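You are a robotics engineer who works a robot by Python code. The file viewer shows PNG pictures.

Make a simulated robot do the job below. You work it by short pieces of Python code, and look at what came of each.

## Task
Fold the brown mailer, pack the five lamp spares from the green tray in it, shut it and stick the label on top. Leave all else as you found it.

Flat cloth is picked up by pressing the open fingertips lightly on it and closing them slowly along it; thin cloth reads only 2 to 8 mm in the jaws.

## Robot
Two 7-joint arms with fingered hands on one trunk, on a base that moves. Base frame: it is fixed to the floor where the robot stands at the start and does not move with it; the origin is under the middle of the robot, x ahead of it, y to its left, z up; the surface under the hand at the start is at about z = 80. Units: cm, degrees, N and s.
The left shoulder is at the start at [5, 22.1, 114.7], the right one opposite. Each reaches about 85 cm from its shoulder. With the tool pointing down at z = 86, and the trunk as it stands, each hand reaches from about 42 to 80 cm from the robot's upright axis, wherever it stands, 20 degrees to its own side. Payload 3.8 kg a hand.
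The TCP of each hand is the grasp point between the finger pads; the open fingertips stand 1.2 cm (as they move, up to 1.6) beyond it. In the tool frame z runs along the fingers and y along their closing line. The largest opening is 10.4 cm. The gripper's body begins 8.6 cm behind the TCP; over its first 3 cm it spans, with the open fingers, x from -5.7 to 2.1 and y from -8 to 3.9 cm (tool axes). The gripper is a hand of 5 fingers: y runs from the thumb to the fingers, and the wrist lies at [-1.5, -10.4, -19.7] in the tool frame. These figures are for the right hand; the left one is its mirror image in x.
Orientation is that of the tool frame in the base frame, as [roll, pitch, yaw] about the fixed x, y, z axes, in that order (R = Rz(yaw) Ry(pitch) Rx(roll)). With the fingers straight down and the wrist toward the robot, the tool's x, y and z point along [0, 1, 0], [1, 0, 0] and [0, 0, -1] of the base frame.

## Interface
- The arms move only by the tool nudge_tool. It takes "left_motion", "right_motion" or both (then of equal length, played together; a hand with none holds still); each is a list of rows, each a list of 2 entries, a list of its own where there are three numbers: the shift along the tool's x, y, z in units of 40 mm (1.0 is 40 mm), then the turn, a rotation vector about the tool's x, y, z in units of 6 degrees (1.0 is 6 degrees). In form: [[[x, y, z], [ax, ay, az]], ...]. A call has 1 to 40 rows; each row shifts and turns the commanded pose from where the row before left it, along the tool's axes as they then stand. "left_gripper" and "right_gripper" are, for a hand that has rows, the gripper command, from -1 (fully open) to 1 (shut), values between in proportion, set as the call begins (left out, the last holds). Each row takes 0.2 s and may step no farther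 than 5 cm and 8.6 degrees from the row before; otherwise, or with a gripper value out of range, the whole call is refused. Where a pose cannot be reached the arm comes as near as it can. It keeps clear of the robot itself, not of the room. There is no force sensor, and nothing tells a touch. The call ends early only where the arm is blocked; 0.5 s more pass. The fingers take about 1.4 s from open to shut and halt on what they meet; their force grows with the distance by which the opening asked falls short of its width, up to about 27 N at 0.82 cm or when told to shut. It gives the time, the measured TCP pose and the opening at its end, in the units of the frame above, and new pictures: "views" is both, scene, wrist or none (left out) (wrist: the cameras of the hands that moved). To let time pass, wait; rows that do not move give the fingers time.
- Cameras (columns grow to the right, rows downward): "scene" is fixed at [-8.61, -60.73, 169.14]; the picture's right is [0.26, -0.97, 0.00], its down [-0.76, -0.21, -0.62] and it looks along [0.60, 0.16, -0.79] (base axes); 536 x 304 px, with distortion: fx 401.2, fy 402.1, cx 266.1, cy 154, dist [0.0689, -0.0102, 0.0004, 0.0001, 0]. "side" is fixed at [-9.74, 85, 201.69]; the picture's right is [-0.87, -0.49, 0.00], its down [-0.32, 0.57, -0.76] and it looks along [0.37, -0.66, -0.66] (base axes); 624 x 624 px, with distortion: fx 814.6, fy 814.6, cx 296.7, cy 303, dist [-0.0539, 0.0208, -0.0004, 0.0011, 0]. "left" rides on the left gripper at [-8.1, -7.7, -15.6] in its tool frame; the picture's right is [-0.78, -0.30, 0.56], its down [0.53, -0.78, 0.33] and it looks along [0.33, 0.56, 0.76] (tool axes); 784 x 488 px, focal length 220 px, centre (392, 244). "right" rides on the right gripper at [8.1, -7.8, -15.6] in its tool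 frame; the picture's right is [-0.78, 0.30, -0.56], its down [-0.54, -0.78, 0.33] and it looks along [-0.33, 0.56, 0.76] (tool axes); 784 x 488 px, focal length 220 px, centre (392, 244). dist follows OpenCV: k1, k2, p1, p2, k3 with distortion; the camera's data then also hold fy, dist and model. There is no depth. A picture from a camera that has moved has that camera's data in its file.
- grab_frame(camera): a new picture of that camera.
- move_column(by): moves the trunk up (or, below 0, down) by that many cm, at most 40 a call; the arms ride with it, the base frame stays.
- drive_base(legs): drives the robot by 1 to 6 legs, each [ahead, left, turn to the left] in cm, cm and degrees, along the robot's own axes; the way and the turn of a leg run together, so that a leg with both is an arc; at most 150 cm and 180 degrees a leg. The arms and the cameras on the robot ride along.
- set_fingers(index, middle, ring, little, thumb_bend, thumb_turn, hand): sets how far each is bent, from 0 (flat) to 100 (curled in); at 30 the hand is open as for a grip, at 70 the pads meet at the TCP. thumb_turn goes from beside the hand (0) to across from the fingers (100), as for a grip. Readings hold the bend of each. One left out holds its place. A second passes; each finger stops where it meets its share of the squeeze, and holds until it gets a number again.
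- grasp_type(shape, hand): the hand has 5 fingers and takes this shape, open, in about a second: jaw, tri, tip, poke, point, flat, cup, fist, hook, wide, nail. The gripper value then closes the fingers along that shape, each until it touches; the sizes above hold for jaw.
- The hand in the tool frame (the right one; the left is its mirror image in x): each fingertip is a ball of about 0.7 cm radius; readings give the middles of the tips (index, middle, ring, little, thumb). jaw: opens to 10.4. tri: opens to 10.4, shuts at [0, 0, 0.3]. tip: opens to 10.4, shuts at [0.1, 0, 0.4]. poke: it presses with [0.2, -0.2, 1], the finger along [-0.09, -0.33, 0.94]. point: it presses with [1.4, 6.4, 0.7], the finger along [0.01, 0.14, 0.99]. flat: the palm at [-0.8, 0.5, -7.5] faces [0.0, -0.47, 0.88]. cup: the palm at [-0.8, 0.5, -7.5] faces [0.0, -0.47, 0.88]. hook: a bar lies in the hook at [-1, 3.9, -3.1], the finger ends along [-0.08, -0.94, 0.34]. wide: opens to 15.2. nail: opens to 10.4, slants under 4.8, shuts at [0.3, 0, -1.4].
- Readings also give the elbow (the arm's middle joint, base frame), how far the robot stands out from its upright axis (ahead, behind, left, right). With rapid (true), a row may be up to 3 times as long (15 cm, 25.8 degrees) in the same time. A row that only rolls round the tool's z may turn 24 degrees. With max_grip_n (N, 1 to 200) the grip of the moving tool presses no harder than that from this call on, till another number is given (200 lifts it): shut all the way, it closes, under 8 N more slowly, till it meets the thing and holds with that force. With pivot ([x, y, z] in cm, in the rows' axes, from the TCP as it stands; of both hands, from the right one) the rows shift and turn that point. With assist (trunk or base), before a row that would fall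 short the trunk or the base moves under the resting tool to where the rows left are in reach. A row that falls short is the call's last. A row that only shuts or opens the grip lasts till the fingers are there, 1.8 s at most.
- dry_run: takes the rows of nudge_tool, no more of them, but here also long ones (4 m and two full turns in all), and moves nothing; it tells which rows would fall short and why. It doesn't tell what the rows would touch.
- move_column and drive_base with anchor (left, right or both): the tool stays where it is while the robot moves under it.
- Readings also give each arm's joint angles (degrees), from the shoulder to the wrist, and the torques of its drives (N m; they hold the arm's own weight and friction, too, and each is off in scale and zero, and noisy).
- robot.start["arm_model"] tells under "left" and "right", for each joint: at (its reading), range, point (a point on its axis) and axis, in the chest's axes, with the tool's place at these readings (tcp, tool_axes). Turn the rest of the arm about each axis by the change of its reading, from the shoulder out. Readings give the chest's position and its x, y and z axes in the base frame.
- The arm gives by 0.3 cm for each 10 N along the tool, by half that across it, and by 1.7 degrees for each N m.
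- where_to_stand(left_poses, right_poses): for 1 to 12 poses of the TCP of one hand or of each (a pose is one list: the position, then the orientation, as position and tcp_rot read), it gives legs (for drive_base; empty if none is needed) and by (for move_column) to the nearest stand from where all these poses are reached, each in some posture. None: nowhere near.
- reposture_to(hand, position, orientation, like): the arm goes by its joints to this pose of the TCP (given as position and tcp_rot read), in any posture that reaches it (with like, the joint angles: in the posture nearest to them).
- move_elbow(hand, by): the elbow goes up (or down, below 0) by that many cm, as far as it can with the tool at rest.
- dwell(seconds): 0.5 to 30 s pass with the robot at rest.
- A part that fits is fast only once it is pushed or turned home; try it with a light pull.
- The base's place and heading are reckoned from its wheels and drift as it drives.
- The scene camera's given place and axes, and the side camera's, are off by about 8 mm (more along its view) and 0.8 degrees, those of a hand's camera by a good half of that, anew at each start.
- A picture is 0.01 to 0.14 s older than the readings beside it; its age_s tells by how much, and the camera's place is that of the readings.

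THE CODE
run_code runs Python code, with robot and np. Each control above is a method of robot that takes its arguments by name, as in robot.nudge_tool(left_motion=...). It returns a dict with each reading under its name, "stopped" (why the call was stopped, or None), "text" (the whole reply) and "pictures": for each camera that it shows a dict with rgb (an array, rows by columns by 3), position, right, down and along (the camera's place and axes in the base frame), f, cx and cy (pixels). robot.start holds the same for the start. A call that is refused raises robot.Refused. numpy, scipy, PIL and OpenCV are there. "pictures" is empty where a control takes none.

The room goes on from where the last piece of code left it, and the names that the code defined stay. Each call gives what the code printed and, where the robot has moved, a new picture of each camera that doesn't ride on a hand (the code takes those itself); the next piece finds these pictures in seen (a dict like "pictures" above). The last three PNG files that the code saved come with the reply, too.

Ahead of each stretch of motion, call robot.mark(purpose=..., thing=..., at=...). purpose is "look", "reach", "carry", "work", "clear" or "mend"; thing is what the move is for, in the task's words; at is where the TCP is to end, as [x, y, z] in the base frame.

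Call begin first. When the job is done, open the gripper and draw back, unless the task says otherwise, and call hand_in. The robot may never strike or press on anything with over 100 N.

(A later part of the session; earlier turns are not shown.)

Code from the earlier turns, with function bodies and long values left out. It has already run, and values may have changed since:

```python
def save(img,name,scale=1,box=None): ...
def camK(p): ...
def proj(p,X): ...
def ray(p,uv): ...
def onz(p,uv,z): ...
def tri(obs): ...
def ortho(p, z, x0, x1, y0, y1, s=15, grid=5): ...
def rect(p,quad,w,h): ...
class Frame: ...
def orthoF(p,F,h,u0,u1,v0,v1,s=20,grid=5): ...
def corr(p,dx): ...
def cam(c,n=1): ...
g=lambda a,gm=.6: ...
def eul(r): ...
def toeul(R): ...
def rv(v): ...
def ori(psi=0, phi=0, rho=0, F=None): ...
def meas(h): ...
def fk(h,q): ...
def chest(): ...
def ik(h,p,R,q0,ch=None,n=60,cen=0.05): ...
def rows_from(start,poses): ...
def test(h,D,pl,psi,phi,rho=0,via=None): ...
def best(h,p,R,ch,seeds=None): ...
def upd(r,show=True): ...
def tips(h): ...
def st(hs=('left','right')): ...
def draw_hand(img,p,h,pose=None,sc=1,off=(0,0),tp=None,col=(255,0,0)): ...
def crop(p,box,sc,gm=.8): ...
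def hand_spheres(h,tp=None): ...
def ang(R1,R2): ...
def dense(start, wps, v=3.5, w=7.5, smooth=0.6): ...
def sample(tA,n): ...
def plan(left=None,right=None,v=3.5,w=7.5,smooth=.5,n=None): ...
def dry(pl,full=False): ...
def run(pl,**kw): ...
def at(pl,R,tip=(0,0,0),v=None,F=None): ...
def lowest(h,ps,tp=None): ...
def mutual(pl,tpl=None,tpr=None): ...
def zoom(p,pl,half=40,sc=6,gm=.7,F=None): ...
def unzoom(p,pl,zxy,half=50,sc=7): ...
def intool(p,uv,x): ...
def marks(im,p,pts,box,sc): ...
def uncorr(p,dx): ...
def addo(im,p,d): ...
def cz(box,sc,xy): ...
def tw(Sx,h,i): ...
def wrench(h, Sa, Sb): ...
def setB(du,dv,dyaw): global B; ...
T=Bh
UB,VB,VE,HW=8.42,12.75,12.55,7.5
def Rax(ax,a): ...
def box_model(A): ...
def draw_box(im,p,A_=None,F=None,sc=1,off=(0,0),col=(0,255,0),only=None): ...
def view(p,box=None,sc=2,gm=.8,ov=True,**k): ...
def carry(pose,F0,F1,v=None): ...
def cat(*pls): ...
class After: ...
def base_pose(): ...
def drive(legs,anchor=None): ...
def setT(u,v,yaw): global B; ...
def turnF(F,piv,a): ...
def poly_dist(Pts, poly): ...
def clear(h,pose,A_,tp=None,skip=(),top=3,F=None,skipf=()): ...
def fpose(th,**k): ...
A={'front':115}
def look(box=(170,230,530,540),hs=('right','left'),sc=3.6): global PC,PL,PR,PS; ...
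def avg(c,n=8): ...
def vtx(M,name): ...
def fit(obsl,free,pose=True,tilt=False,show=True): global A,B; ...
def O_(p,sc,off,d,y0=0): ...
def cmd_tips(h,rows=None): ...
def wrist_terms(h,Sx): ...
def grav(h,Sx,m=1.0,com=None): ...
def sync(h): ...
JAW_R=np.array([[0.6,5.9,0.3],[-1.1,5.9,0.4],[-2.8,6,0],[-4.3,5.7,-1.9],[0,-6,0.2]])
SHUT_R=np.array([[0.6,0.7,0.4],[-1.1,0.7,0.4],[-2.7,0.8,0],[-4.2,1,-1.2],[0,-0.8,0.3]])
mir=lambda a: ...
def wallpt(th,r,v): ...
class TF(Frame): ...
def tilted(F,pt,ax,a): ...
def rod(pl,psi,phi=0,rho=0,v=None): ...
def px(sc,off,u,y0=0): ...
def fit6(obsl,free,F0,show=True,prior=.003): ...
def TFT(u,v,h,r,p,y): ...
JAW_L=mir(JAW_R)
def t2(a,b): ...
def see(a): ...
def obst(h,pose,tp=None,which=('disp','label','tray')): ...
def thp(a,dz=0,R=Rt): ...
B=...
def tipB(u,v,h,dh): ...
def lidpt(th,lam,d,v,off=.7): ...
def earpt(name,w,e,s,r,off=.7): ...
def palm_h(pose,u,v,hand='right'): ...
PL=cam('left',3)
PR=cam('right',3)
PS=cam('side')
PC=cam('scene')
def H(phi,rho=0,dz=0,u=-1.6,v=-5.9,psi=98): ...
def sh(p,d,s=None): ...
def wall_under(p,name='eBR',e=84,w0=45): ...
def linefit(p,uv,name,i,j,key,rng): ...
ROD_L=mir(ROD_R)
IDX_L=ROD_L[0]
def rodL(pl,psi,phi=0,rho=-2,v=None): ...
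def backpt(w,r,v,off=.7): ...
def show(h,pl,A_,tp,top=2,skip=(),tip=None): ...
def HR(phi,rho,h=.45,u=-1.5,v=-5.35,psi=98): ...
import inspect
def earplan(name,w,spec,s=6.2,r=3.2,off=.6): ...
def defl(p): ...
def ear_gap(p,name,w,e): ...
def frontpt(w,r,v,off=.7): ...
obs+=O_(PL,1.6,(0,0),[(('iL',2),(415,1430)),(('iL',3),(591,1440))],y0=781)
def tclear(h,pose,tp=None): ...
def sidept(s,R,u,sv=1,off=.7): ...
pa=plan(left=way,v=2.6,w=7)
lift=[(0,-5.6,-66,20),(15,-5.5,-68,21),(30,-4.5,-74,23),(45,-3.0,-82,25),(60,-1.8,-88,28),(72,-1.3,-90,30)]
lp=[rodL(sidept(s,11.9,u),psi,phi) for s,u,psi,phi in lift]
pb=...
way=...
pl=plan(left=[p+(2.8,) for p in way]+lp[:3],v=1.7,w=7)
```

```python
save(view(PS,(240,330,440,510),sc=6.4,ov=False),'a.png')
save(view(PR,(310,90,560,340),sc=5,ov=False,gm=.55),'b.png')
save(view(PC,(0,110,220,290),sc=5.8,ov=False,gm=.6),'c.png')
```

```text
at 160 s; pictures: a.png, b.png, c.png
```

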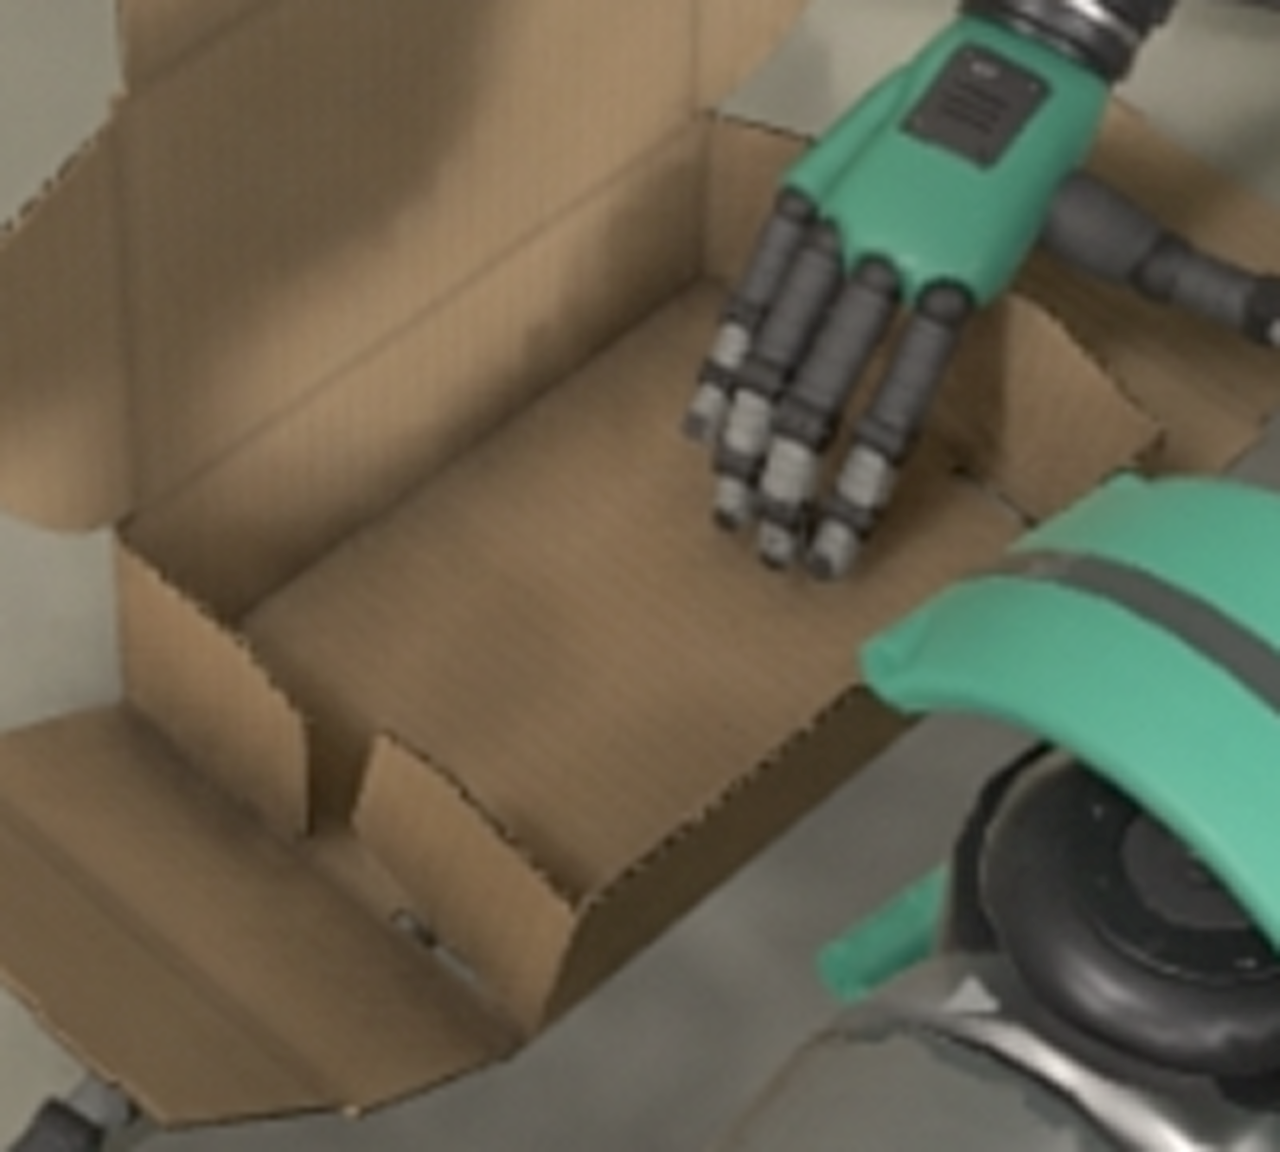

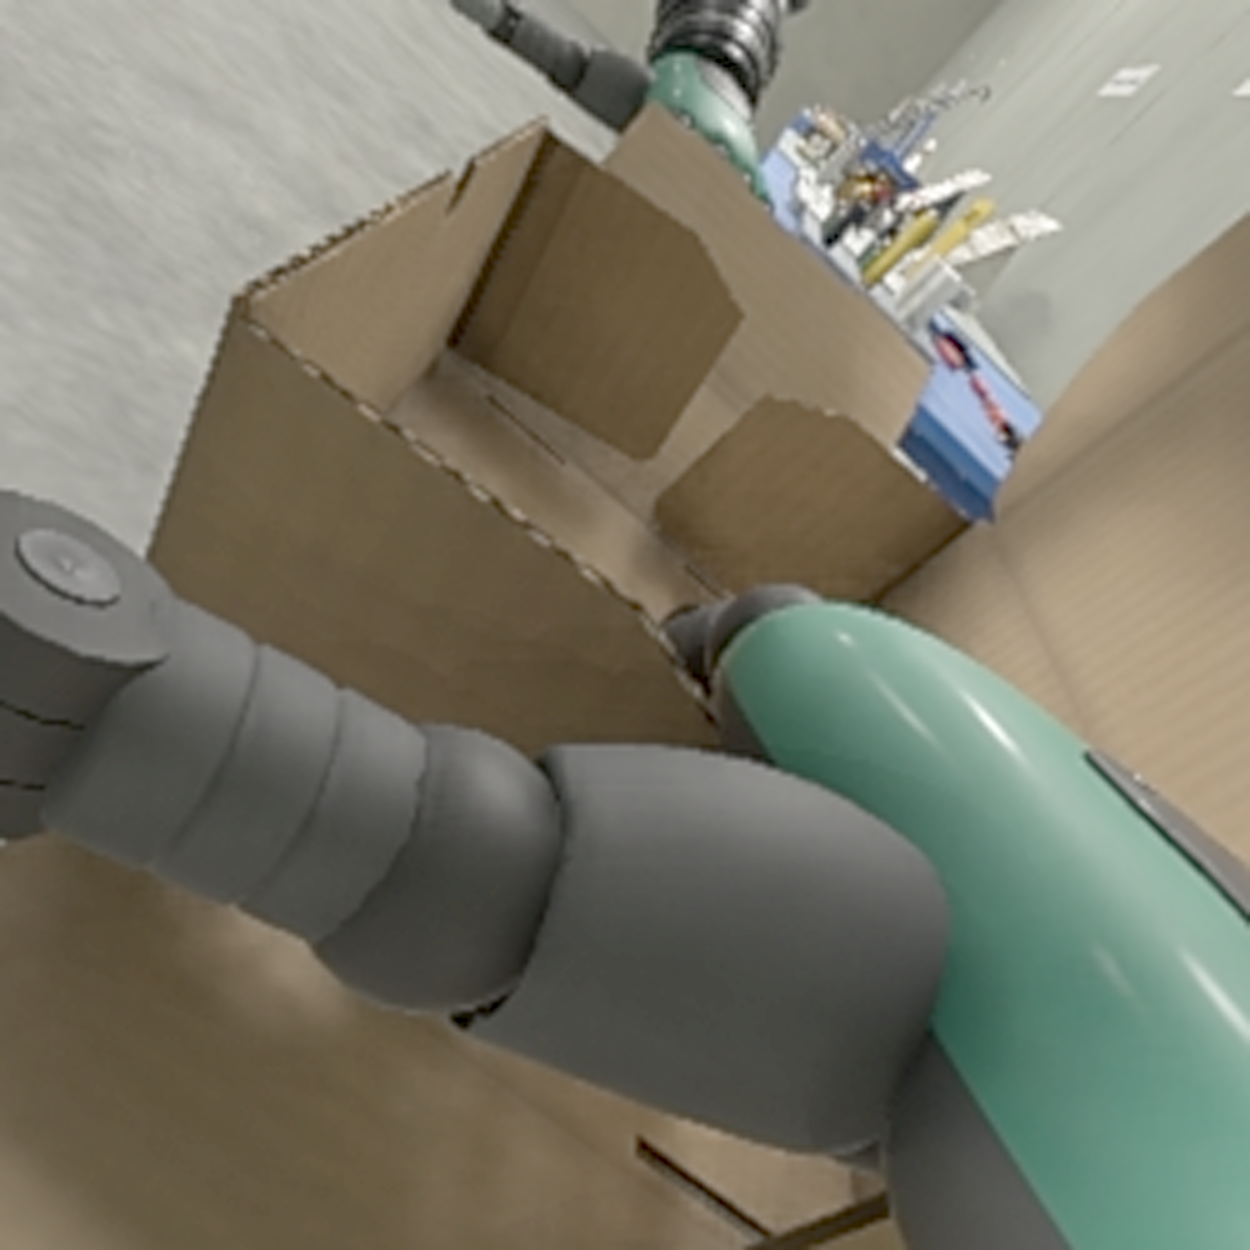

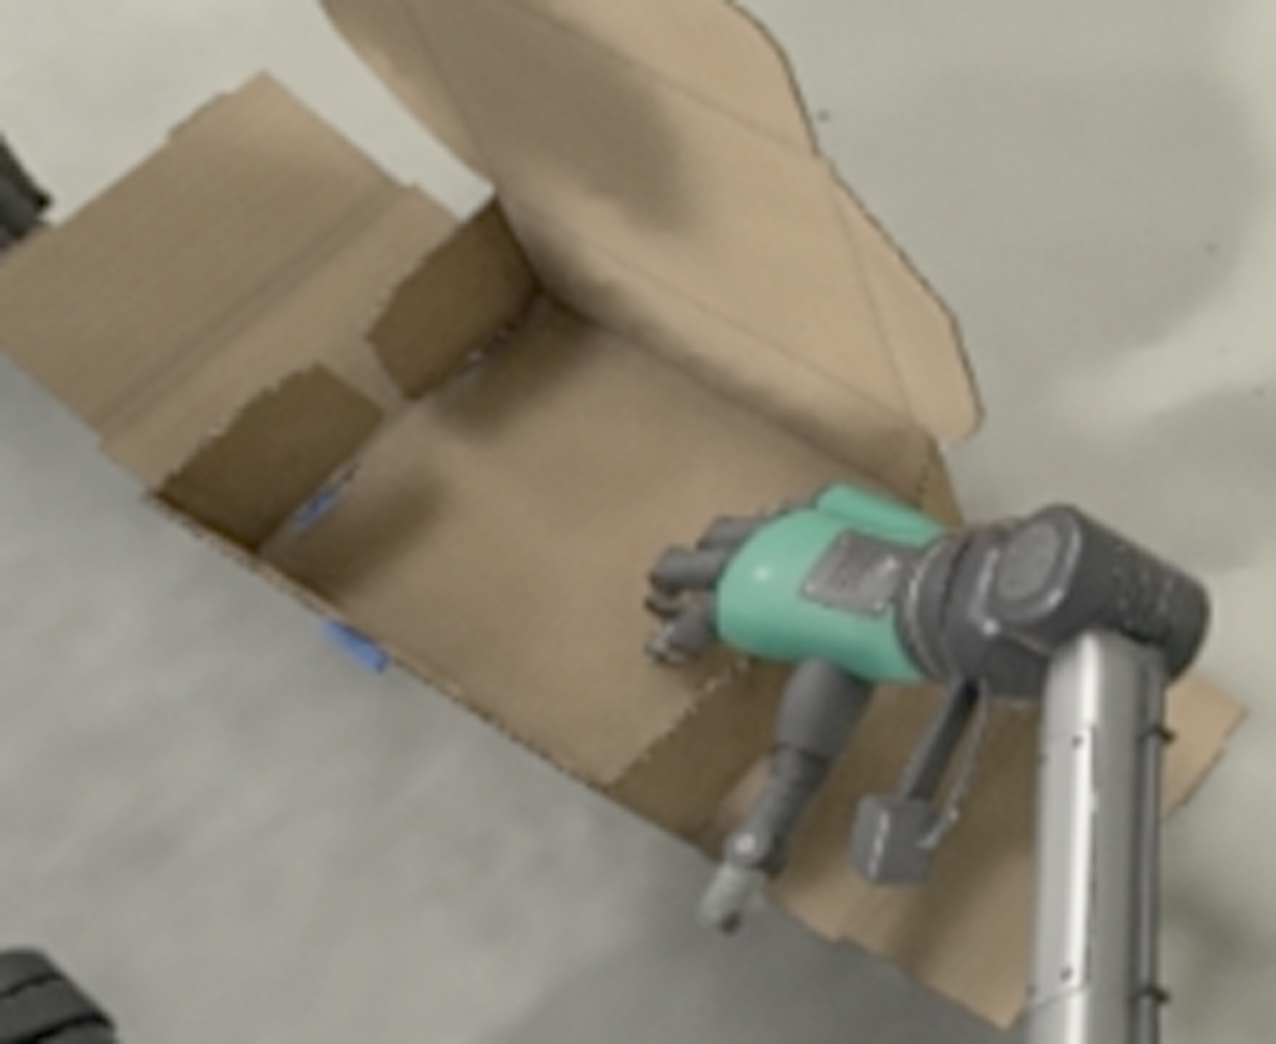

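```python
H3=HR(19.5,-2.5)
print(obst('right',H3),lowest('right',[H3]),clear('right',H3,dict(A,front=86,eFR=86),top=4,skip=('base','eBR','eFR')))
pl=plan(left=lp[3:],right=[H3+(1.,)],v=1.7,w=5)
if dry(pl):
    robot.mark(purpose='work',thing='left side wall of the brown mailer',at=list(map(float,pl['left'][-1][0])))
    r=run(pl);print(r['stopped']);st()
    A.update(sL=65,iL=20,front=85)
    look()
```

```text
[(14.4, 'tray', 'wrist'), (16.6, 'label', 'wrist'), (19.7, 'disp', 'wrist')] [(-0.4, 'index')] [(4.3, 'front', 'index'), (4.3, 'sR', 'thumb'), (4.4, 'front', 'palm'), (4.5, 'dR', 'palm')]
9 rows: every row is in reach
TEXT: left joints allow a turn about the tool's z of: [100.0, -60.0] | right joints allow a turn about the tool's z of: [40.0, -130.0]
None
left tcp [-0.17 24.12  4.21] err [ 0.06 -0.02  0.03] rot err [ 0.02  0.17 -0.04] gap 15.24 bend [0.0, 95.0, 95.0, 95.0, 35.0, 1.0]
   tips [[-1.49, 16.86, 12.0], [0.94, 27.59, 7.78], [2.46, 28.02, 8.11], [4.27, 28.33, 8.42], [-10.71, 30.7, 10.04]]
   q [100.4, 83.9, -123.5, 97.1, 163.7, -64.1, -112.6] elbow [21.74, 46.35, 113.16]
right tcp [ -1.68 -11.21  -0.72] err [0.26 0.16 0.55] rot err [0.55 0.33 0.11] gap 15.02 bend [30.0, 30.0, 30.0, 31.0, 17.0, 5.0]
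   tips [[-3.1, -5.71, 0.99], [-1.58, -5.46, 0.85], [0.25, -5.27, 1.41], [2.28, -6.07, 2.98], [-11.81, -18.98, 5.66]]
   q [43.9, 51.1, -56.1, 101.2, 112.7, -61.4, -79.8] elbow [-5.02, -44.24, 99.04]
at 162 s; pictures: scene, side, hc.png, side.png
```

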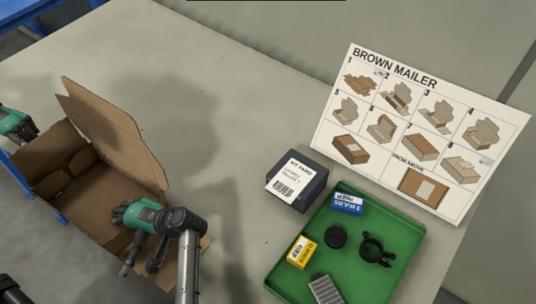

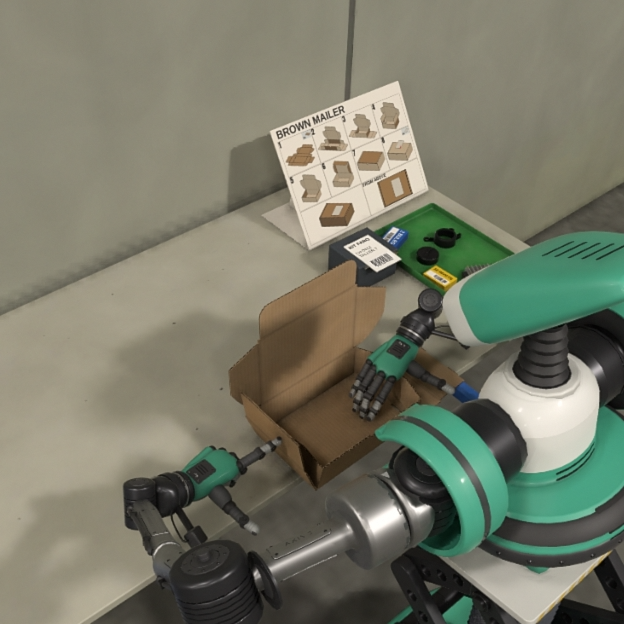

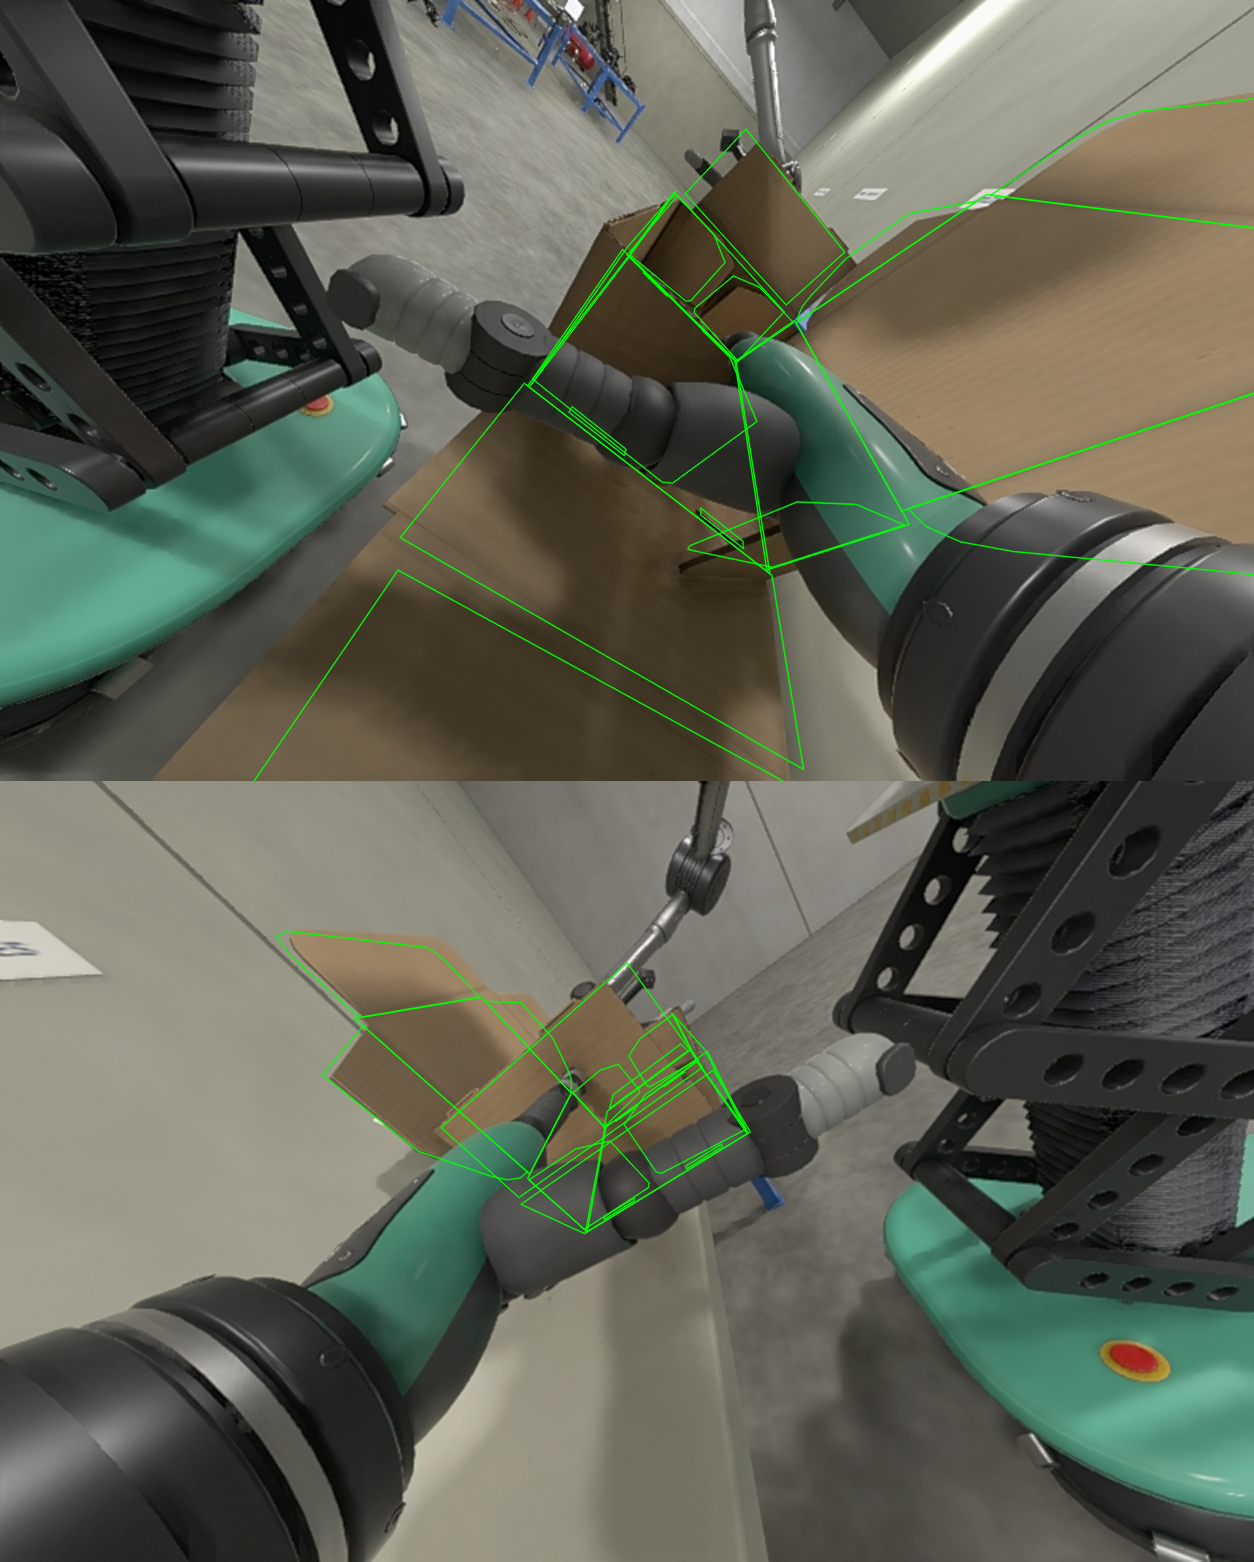

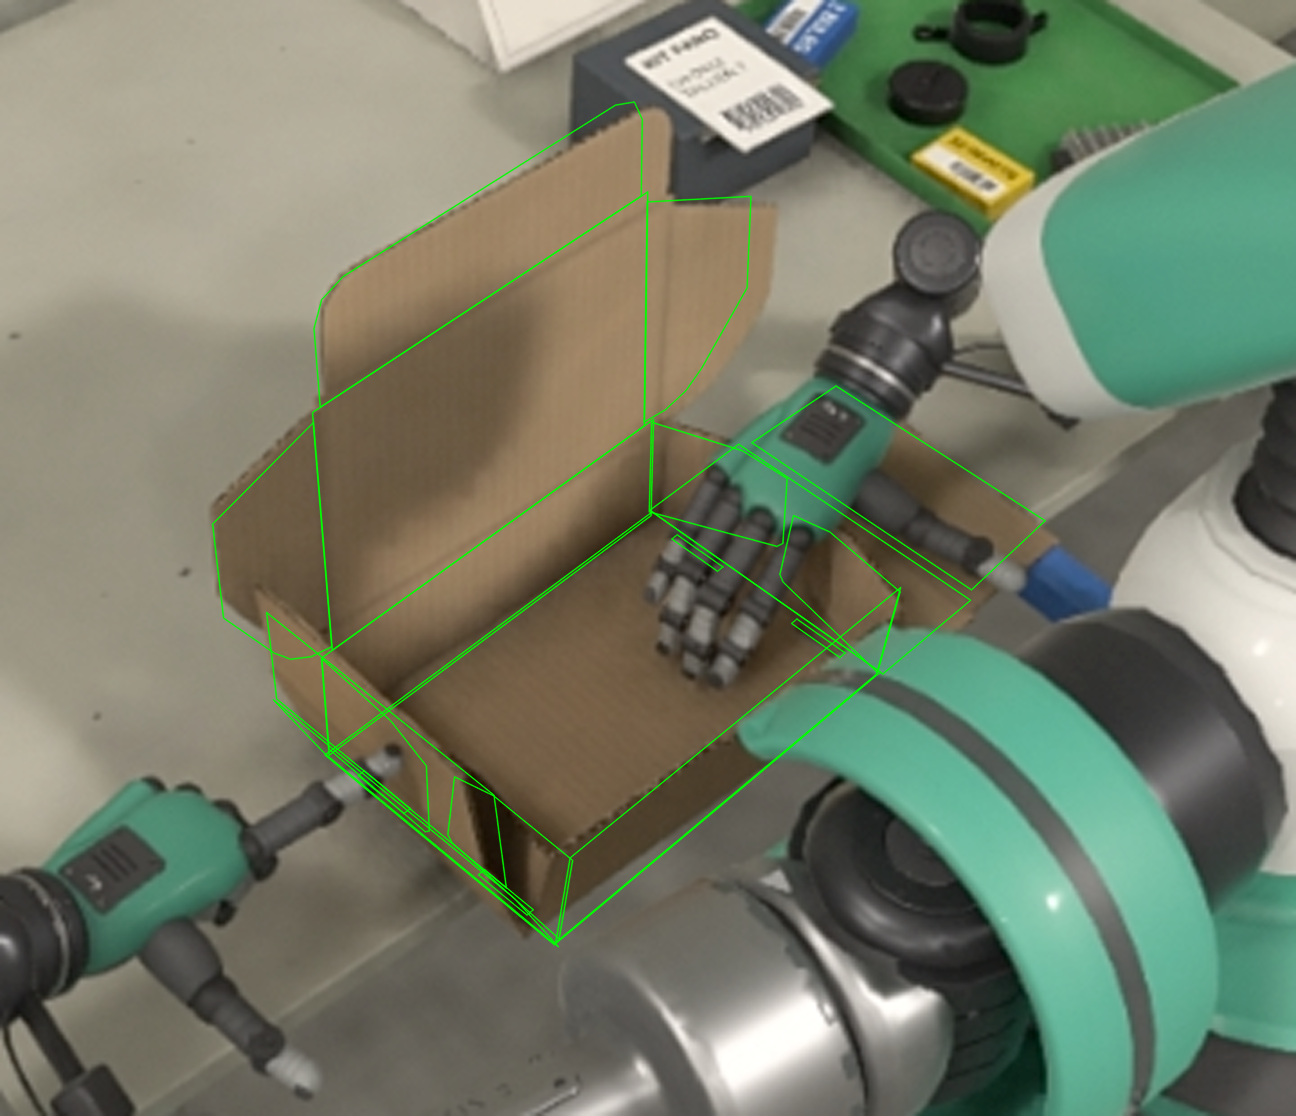

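```python
save(view(PS,(220,330,480,510),sc=5,ov=False),'a.png')
save(view(PR,(200,60,560,400),sc=3.6,ov=False,gm=.55),'b.png')
save(view(PC,(0,60,230,300),sc=5.2,ov=False,gm=.6),'c.png')
```

```text
at 162 s; pictures: a.png, b.png, c.png
```

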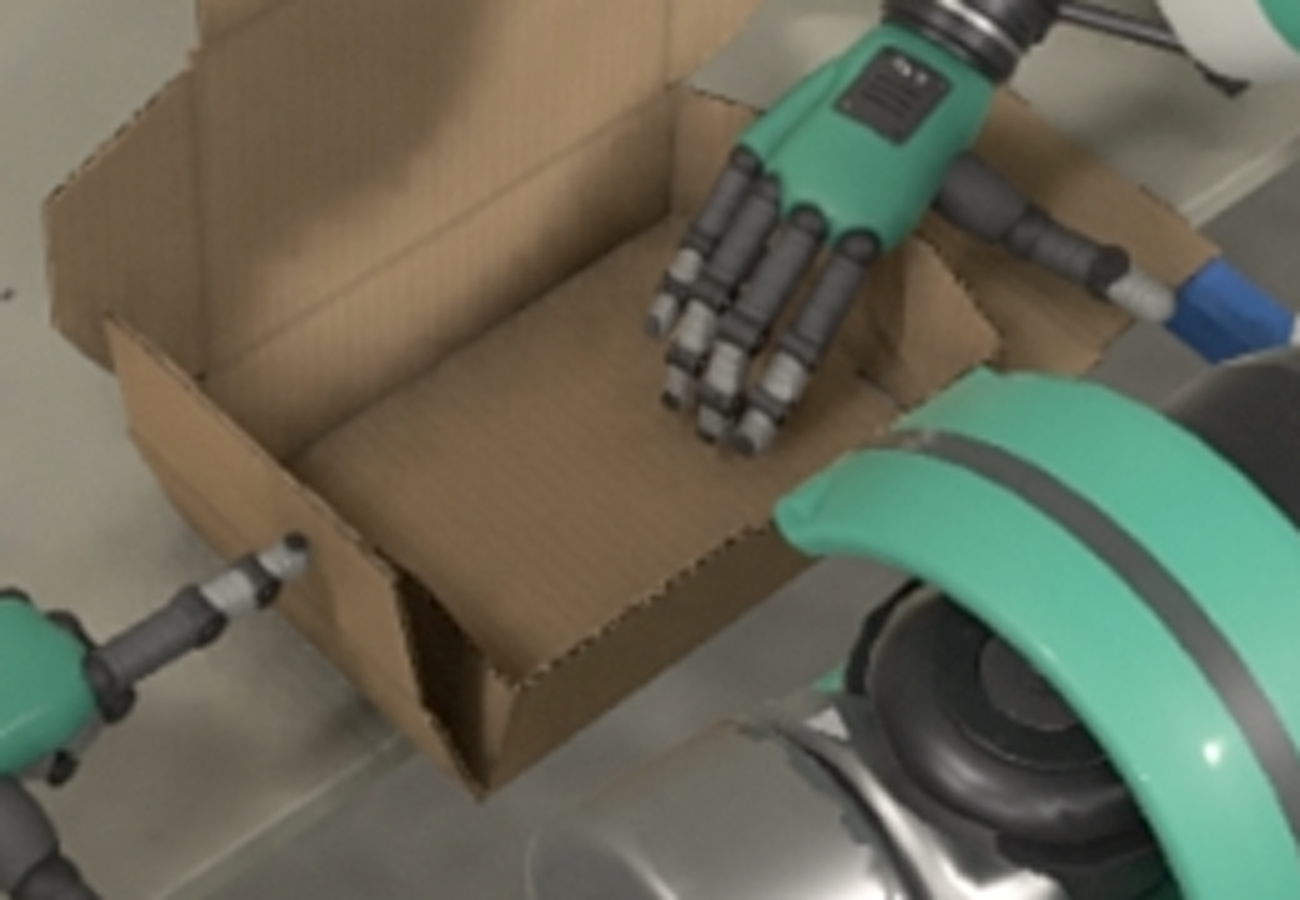

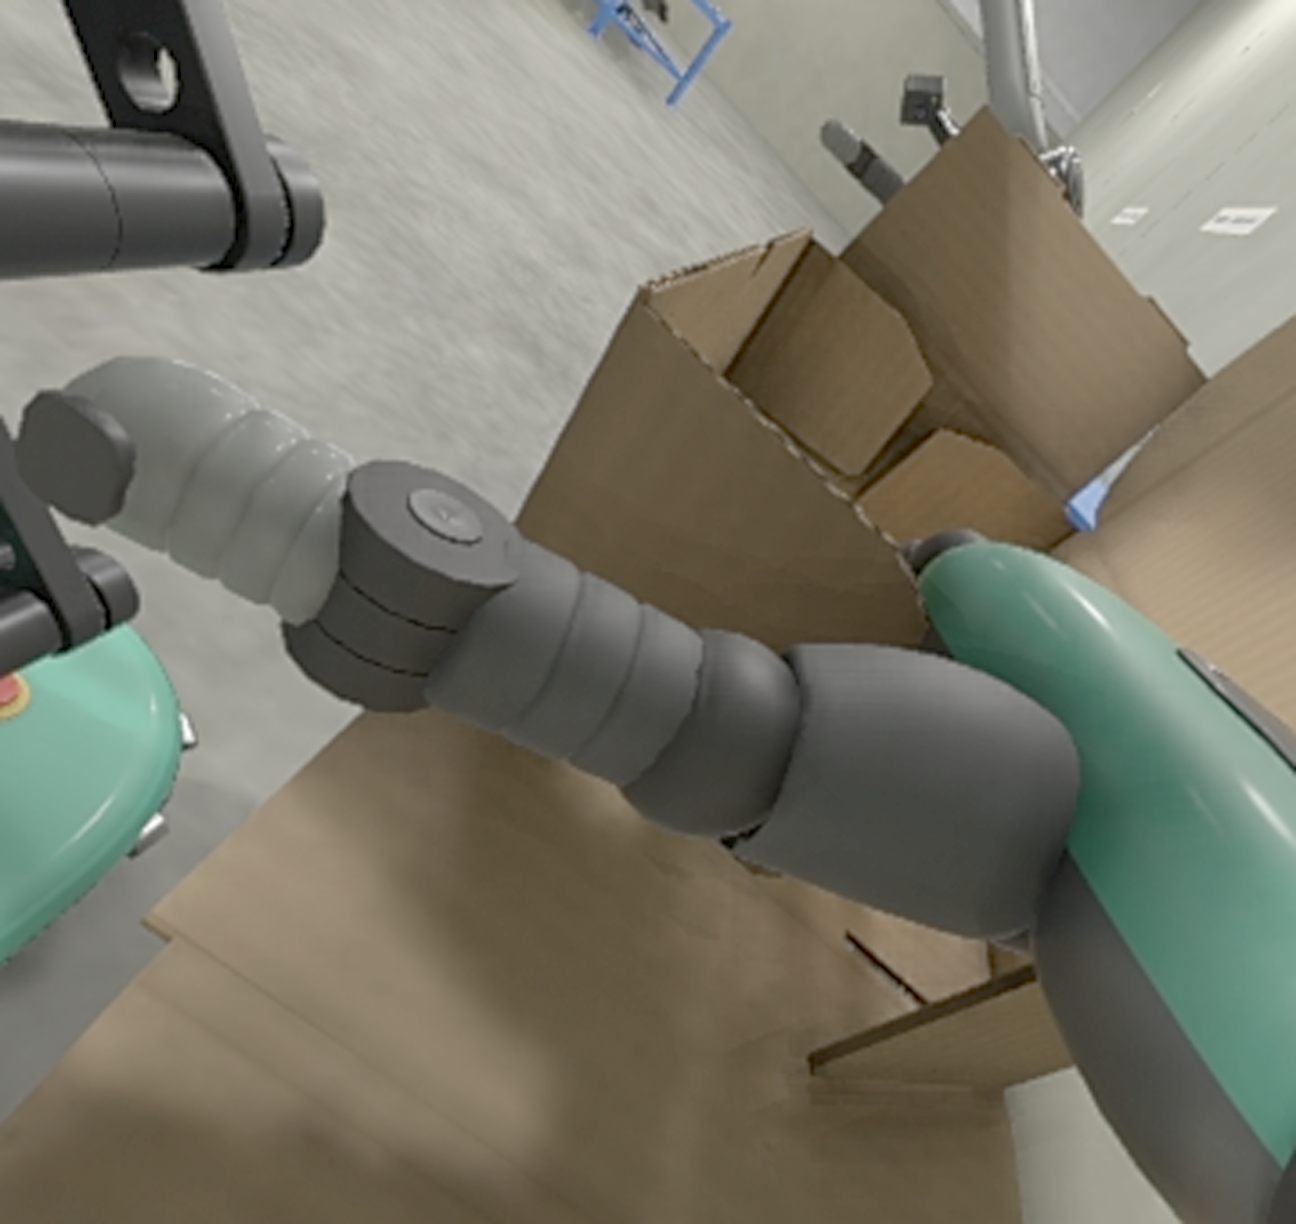

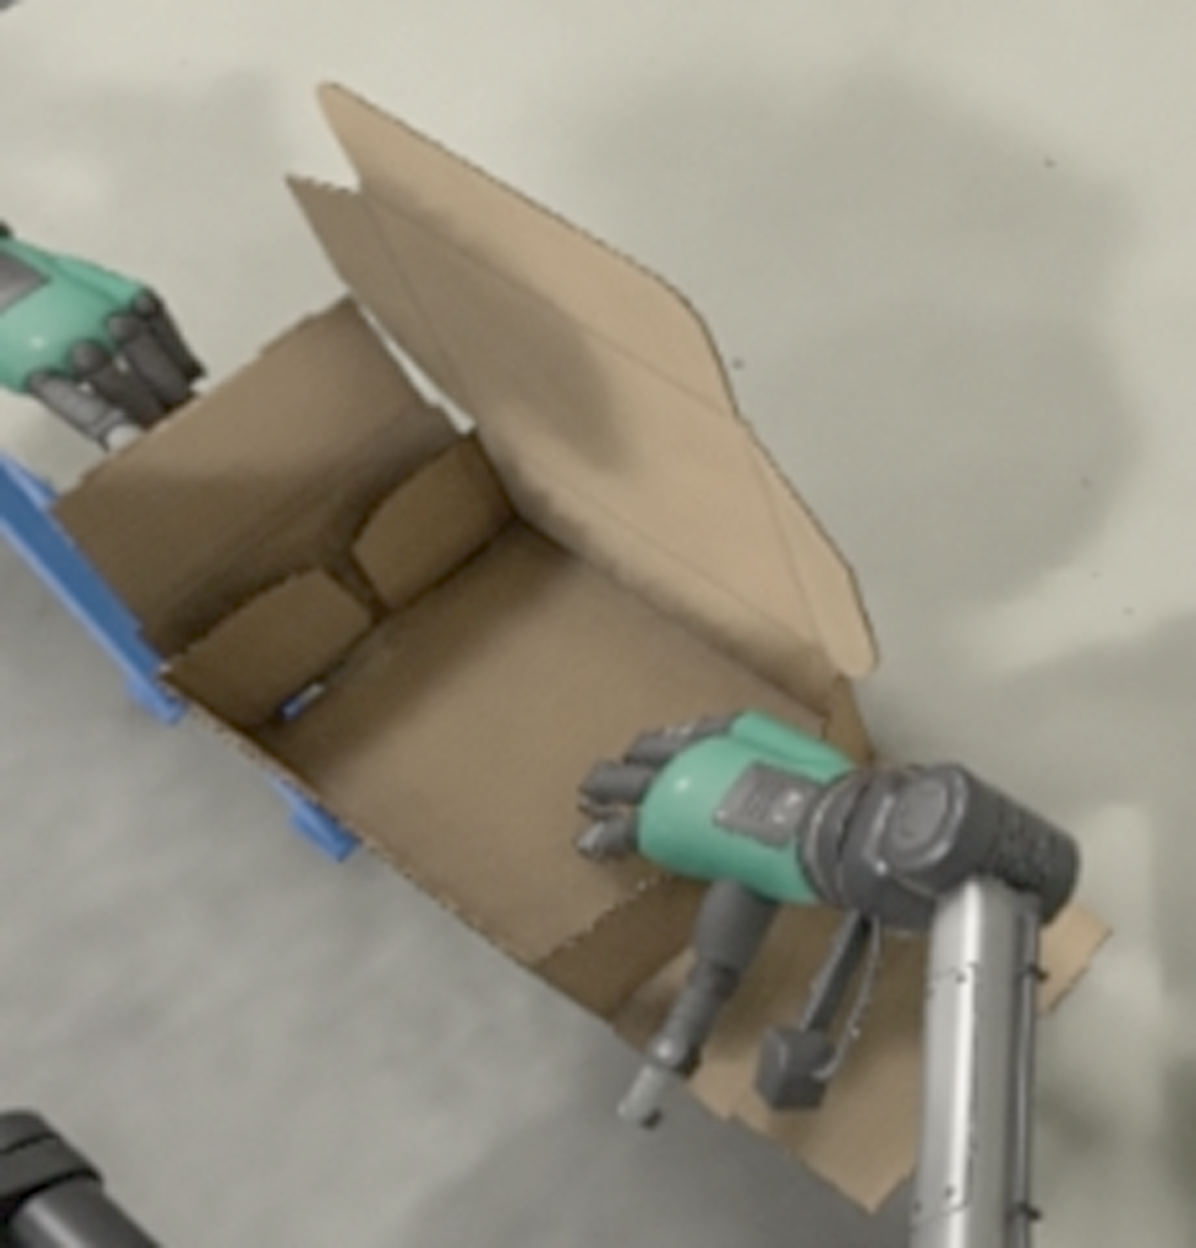

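```python
obs=O_(PS,5,(220,330),[(('sL',0),(483,798)),(('front',2),(512,690)),(('front',3),(998,345)),(('iL',2),(108,318)),(('iL',3),(392,575)),(('iR',3),(1220,250)),(('sR',3),(1092,365)),(('lid',2),(195,58)),(('back',3),(685,88))])
obs+=O_(PR,3.6,(200,60),[(('sR',3),(146,920)),(('sR',1),(1003,1090)),(('front',3),(640,290)),(('front',2),(808,230)),(('iL',3),(986,107)),(('iL',2),(1207,377)),(('eFL',3),(932,382)),(('eBL',3),(942,430)),(('eBR',2),(812,1068))])
obs+=O_(PC,5.2,(0,60),[(('iR',2),(1112,932)),(('iR',3),(872,1210)),(('front',3),(535,965)),(('front',2),(162,672)),(('iL',3),(52,505)),(('iL',2),(352,297)),(('eFL',3),(320,567)),(('eBL',3),(352,548)),(('lid',2),(360,187)),(('lid',3),(737,415))])
Bold=B
fit(obs,['front','back','eFL','eBL','sL','iL','eBR'])
st()
F6,A6=fit6(obs,['front','back','eFL','eBL','sL','iL','eBR'],TF(B.o,B.R))
```

```text
box in T [-14.54   3.15   0.  ] yaw 1.01 {'front': 80.2, 'back': 89.8, 'lid': -0.5, 'dR': 15.7, 'dL': -1.0, 'eFL': 96.7, 'eFR': 83.5, 'eBR': 59.3, 'eBL': 90.0, 'sL': 64.9, 'iL': 21.9} resid [0.8 0.5 2.6 1.2 0.9 0.6 3.8 0.7 1.5 2.1 2.4 2.6 1.6 0.7 1.  0.6 0.4 0.9 1.  0.5 1.  2.7 1.  1.1 0.5 0.3 1.2 2.9]
left tcp [-2.37 24.09  4.21] err [ 0.06 -0.02  0.03] rot err [ 0.01  0.17 -0.04] gap 15.24 bend [0.0, 95.0, 95.0, 95.0, 35.0, 1.0]
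   tips [[-3.17, 16.76, 12.0], [-1.5, 27.63, 7.78], [-0.01, 28.17, 8.11], [1.77, 28.6, 8.42], [-13.33, 29.93, 10.04]]
   q [100.4, 83.9, -123.5, 97.1, 163.7, -64.1, -112.6] elbow [21.74, 46.35, 113.16]
right tcp [ -1.43 -11.26  -0.72] err [0.25 0.18 0.55] rot err [0.52 0.36 0.11] gap 15.02 bend [30.0, 30.0, 30.0, 31.0, 17.0, 5.0]
   tips [[-3.22, -5.87, 0.99], [-1.72, -5.52, 0.85], [0.09, -5.2, 1.41], [2.17, -5.85, 2.98], [-10.99, -19.71, 5.66]]
   q [43.9, 51.1, -56.1, 101.2, 112.7, -61.4, -79.8] elbow [-5.02, -44.24, 99.04]
o in T [-14.51   3.2   -0.11] rpy in T [ 0.1 -0.2  0.9] {'front': 80.0, 'back': 89.6, 'lid': -0.5, 'dR': 15.7, 'dL': -1.0, 'eFL': 96.4, 'eFR': 83.5, 'eBR': 59.2, 'eBL': 89.6, 'sL': 66.8, 'iL': 18.5} resid [0.7 0.4 2.2 1.3 1.1 0.2 3.1 0.9 1.4 1.5 1.8 1.4 0.8 0.9 0.8 0.3 0.5 1.8 0.8 0.4 1.1 2.6 1.  1.1 0.6 0.4 0.9 3.2]
at 162 s; pictures: none, as the robot has not moved
```

```python
def jawtips(h,op):
    t=(10.4-op)/10.4;O=JAW_R;Sx=SHUT_R;p=O*(1-t)+Sx*t;p=p.copy();p[:3,2]+=.6*4*t*(1-t);p[3,2]+=.5*4*t*(1-t);p[4,2]+=.4*4*t*(1-t)
    if h=='left':p[:,0]*=-1
    return p
def gv(op): return float(1-2*op/10.4)
def JF(h,u,v,hh,phi,op,which=1,psi=None,rho=0,s=None):
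    psi=(-90 if h=='left' else 90) if psi is None else psi
    tp=jawtips(h,op)[which].copy();tp[0]=0
    return at((u,v,hh),ori(psi,phi,rho),tp,s)
def solve_si(v,hh,s0=80,i0=30,off=.75):
    pass
R1=rodL((-2.9,14.2,12.9),-90,22)
pa=plan(left=[R1],v=1.7,w=5)
print(clear('left',R1,dict(A,sL=70,iL=20),JAW_L,top=4),tclear('left',R1,JAW_L),B.l(JAW_L@R1[1].T+R1[0]).round(1))
op=6.1
W=[JF('left',-2.2,14.6,11.6,40,op),JF('left',-2.2,11.2,12.2,46,op),JF('left',-2.2,13.6,5.0,47,op,4),JF('left',-2.2,13.6,4.4,30,op,4)]
W2=[JF('left',-2.2,13.6,4.0,12,4.0,4)];W3=[JF('left',-2.2,13.55,3.6,0,.9,4)]
for p,o,(s,i) in zip(W+W2+W3,[op]*4+[4,.9],[(77,25),(90,28),(90,70),(90,100),(90,135),(90,180)]):
    tp=jawtips('left',o);print(B.l(tp[[1,4]]@p[1].T+p[0]).round(1).tolist(),clear('left',p,dict(A,sL=s,iL=i),tp,top=5),tclear('left',p,tp))
with After(pa): pb=plan(left=W+W2+W3,v=1.7,w=5)
dry(cat(pa,pb));print(mutual(pb,jawtips('left',6.1)))
```

```text
[(0.4, 'iL', 'middle'), (0.4, 'iL', 'ring'), (0.5, 'iL', 'index'), (1.1, 'sL', 'middle')] (3.7, 'thumb') [[-2.4 16.6  8.9]
 [-0.7 16.5  8.7]
 [ 1.  16.6  9.1]
 [ 2.5 17.5 10.7]
 [-1.8 27.6  4.5]]
[[-1.1, 14.6, 11.6], [-2.2, 20.6, 7.0]] [(0.2, 'iL', 'middle'), (0.2, 'iL', 'index'), (0.4, 'iL', 'ring'), (1.8, 'iL', 'little'), (3.3, 'sL', 'middle')] (6.2, 'thumb')
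[[-1.1, 11.2, 12.2], [-2.2, 16.7, 7.0]] [(-0.1, 'iL', 'middle'), (-0.0, 'iL', 'index'), (0.3, 'iL', 'ring'), (1.9, 'iL', 'little'), (3.3, 'sL', 'thumb')] (6.2, 'thumb')
[[-1.1, 8.2, 10.3], [-2.2, 13.6, 5.0]] [(-0.2, 'iL', 'middle'), (-0.1, 'iL', 'index'), (0.2, 'sL', 'thumb'), (0.2, 'iL', 'ring'), (1.2, 'eFL', 'thumb')] (4.2, 'thumb')
[[-1.1, 6.8, 7.9], [-2.2, 13.6, 4.4]] [(0.0, 'iL', 'middle'), (0.0, 'iL', 'index'), (0.2, 'sL', 'thumb'), (0.4, 'iL', 'ring'), (1.2, 'eFL', 'thumb')] (3.7, 'thumb')
[[-1.1, 8.2, 4.8], [-2.2, 13.6, 4.0]] [(-0.1, 'iL', 'middle'), (-0.1, 'iL', 'index'), (0.2, 'sL', 'thumb'), (0.2, 'iL', 'ring'), (1.1, 'iL', 'little')] (3.2, 'thumb')
[[-1.1, 11.1, 3.4], [-2.2, 13.6, 3.6]] [(-0.3, 'eFL', 'middle'), (-0.1, 'eFL', 'index'), (0.1, 'sL', 'thumb'), (0.3, 'iL', 'middle'), (0.3, 'iL', 'index')] (2.7, 'middle')
24 rows: every row is in reach
(11.9, 15, 'middle', 'ring')
at 162 s; pictures: scene, side
```

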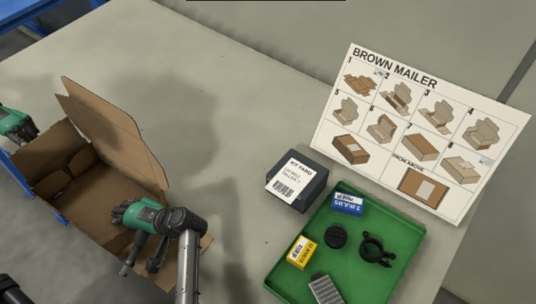

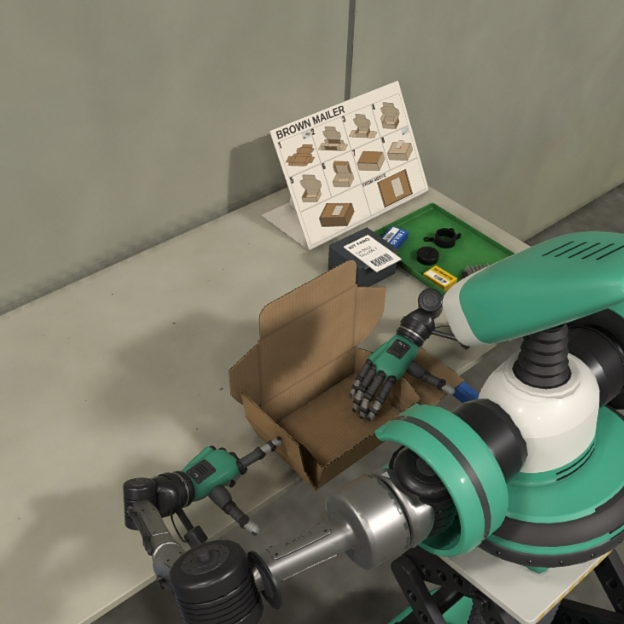

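```python
robot.mark(purpose='work',thing='left side wall of the brown mailer',at=list(map(float,R1[0])))
r=run(pa);print(r['stopped'])
r=robot.grasp_type(shape='jaw',hand='left');upd(r);print(r['stopped']);st()
A.update(sL=68,iL=22)
look()
```

```text
TEXT: left joints allow a turn about the tool's z of: [110.0, -60.0]
None
None
left tcp [-1.83 22.19  6.97] err [-0.    0.04  0.04] rot err [0.01 0.05 0.08] gap 9.43 bend [29.0, 33.0, 34.0, 39.0, 34.0, 93.0]
   tips [[-2.4, 16.47, 9.12], [-0.71, 16.94, 8.43], [0.92, 17.06, 8.83], [2.55, 18.12, 10.04], [-2.48, 27.62, 4.61]]
   q [105.7, 83.8, -120.0, 103.4, 150.9, -62.5, -98.4] elbow [22.18, 46.12, 113.81]
right tcp [ -1.43 -11.24  -0.72] err [0.24 0.2  0.55] rot err [0.62 0.38 0.12] gap 15.0 bend [30.0, 30.0, 30.0, 31.0, 17.0, 5.0]
   tips [[-3.25, -5.96, 0.94], [-1.72, -5.5, 0.86], [0.08, -5.19, 1.42], [2.16, -5.84, 2.98], [-11.0, -19.71, 5.65]]
   q [43.9, 51.1, -56.1, 101.2, 112.7, -61.4, -79.8] elbow [-5.02, -44.24, 99.04]
at 166 s; pictures: scene, side, hc.png, side.png
```

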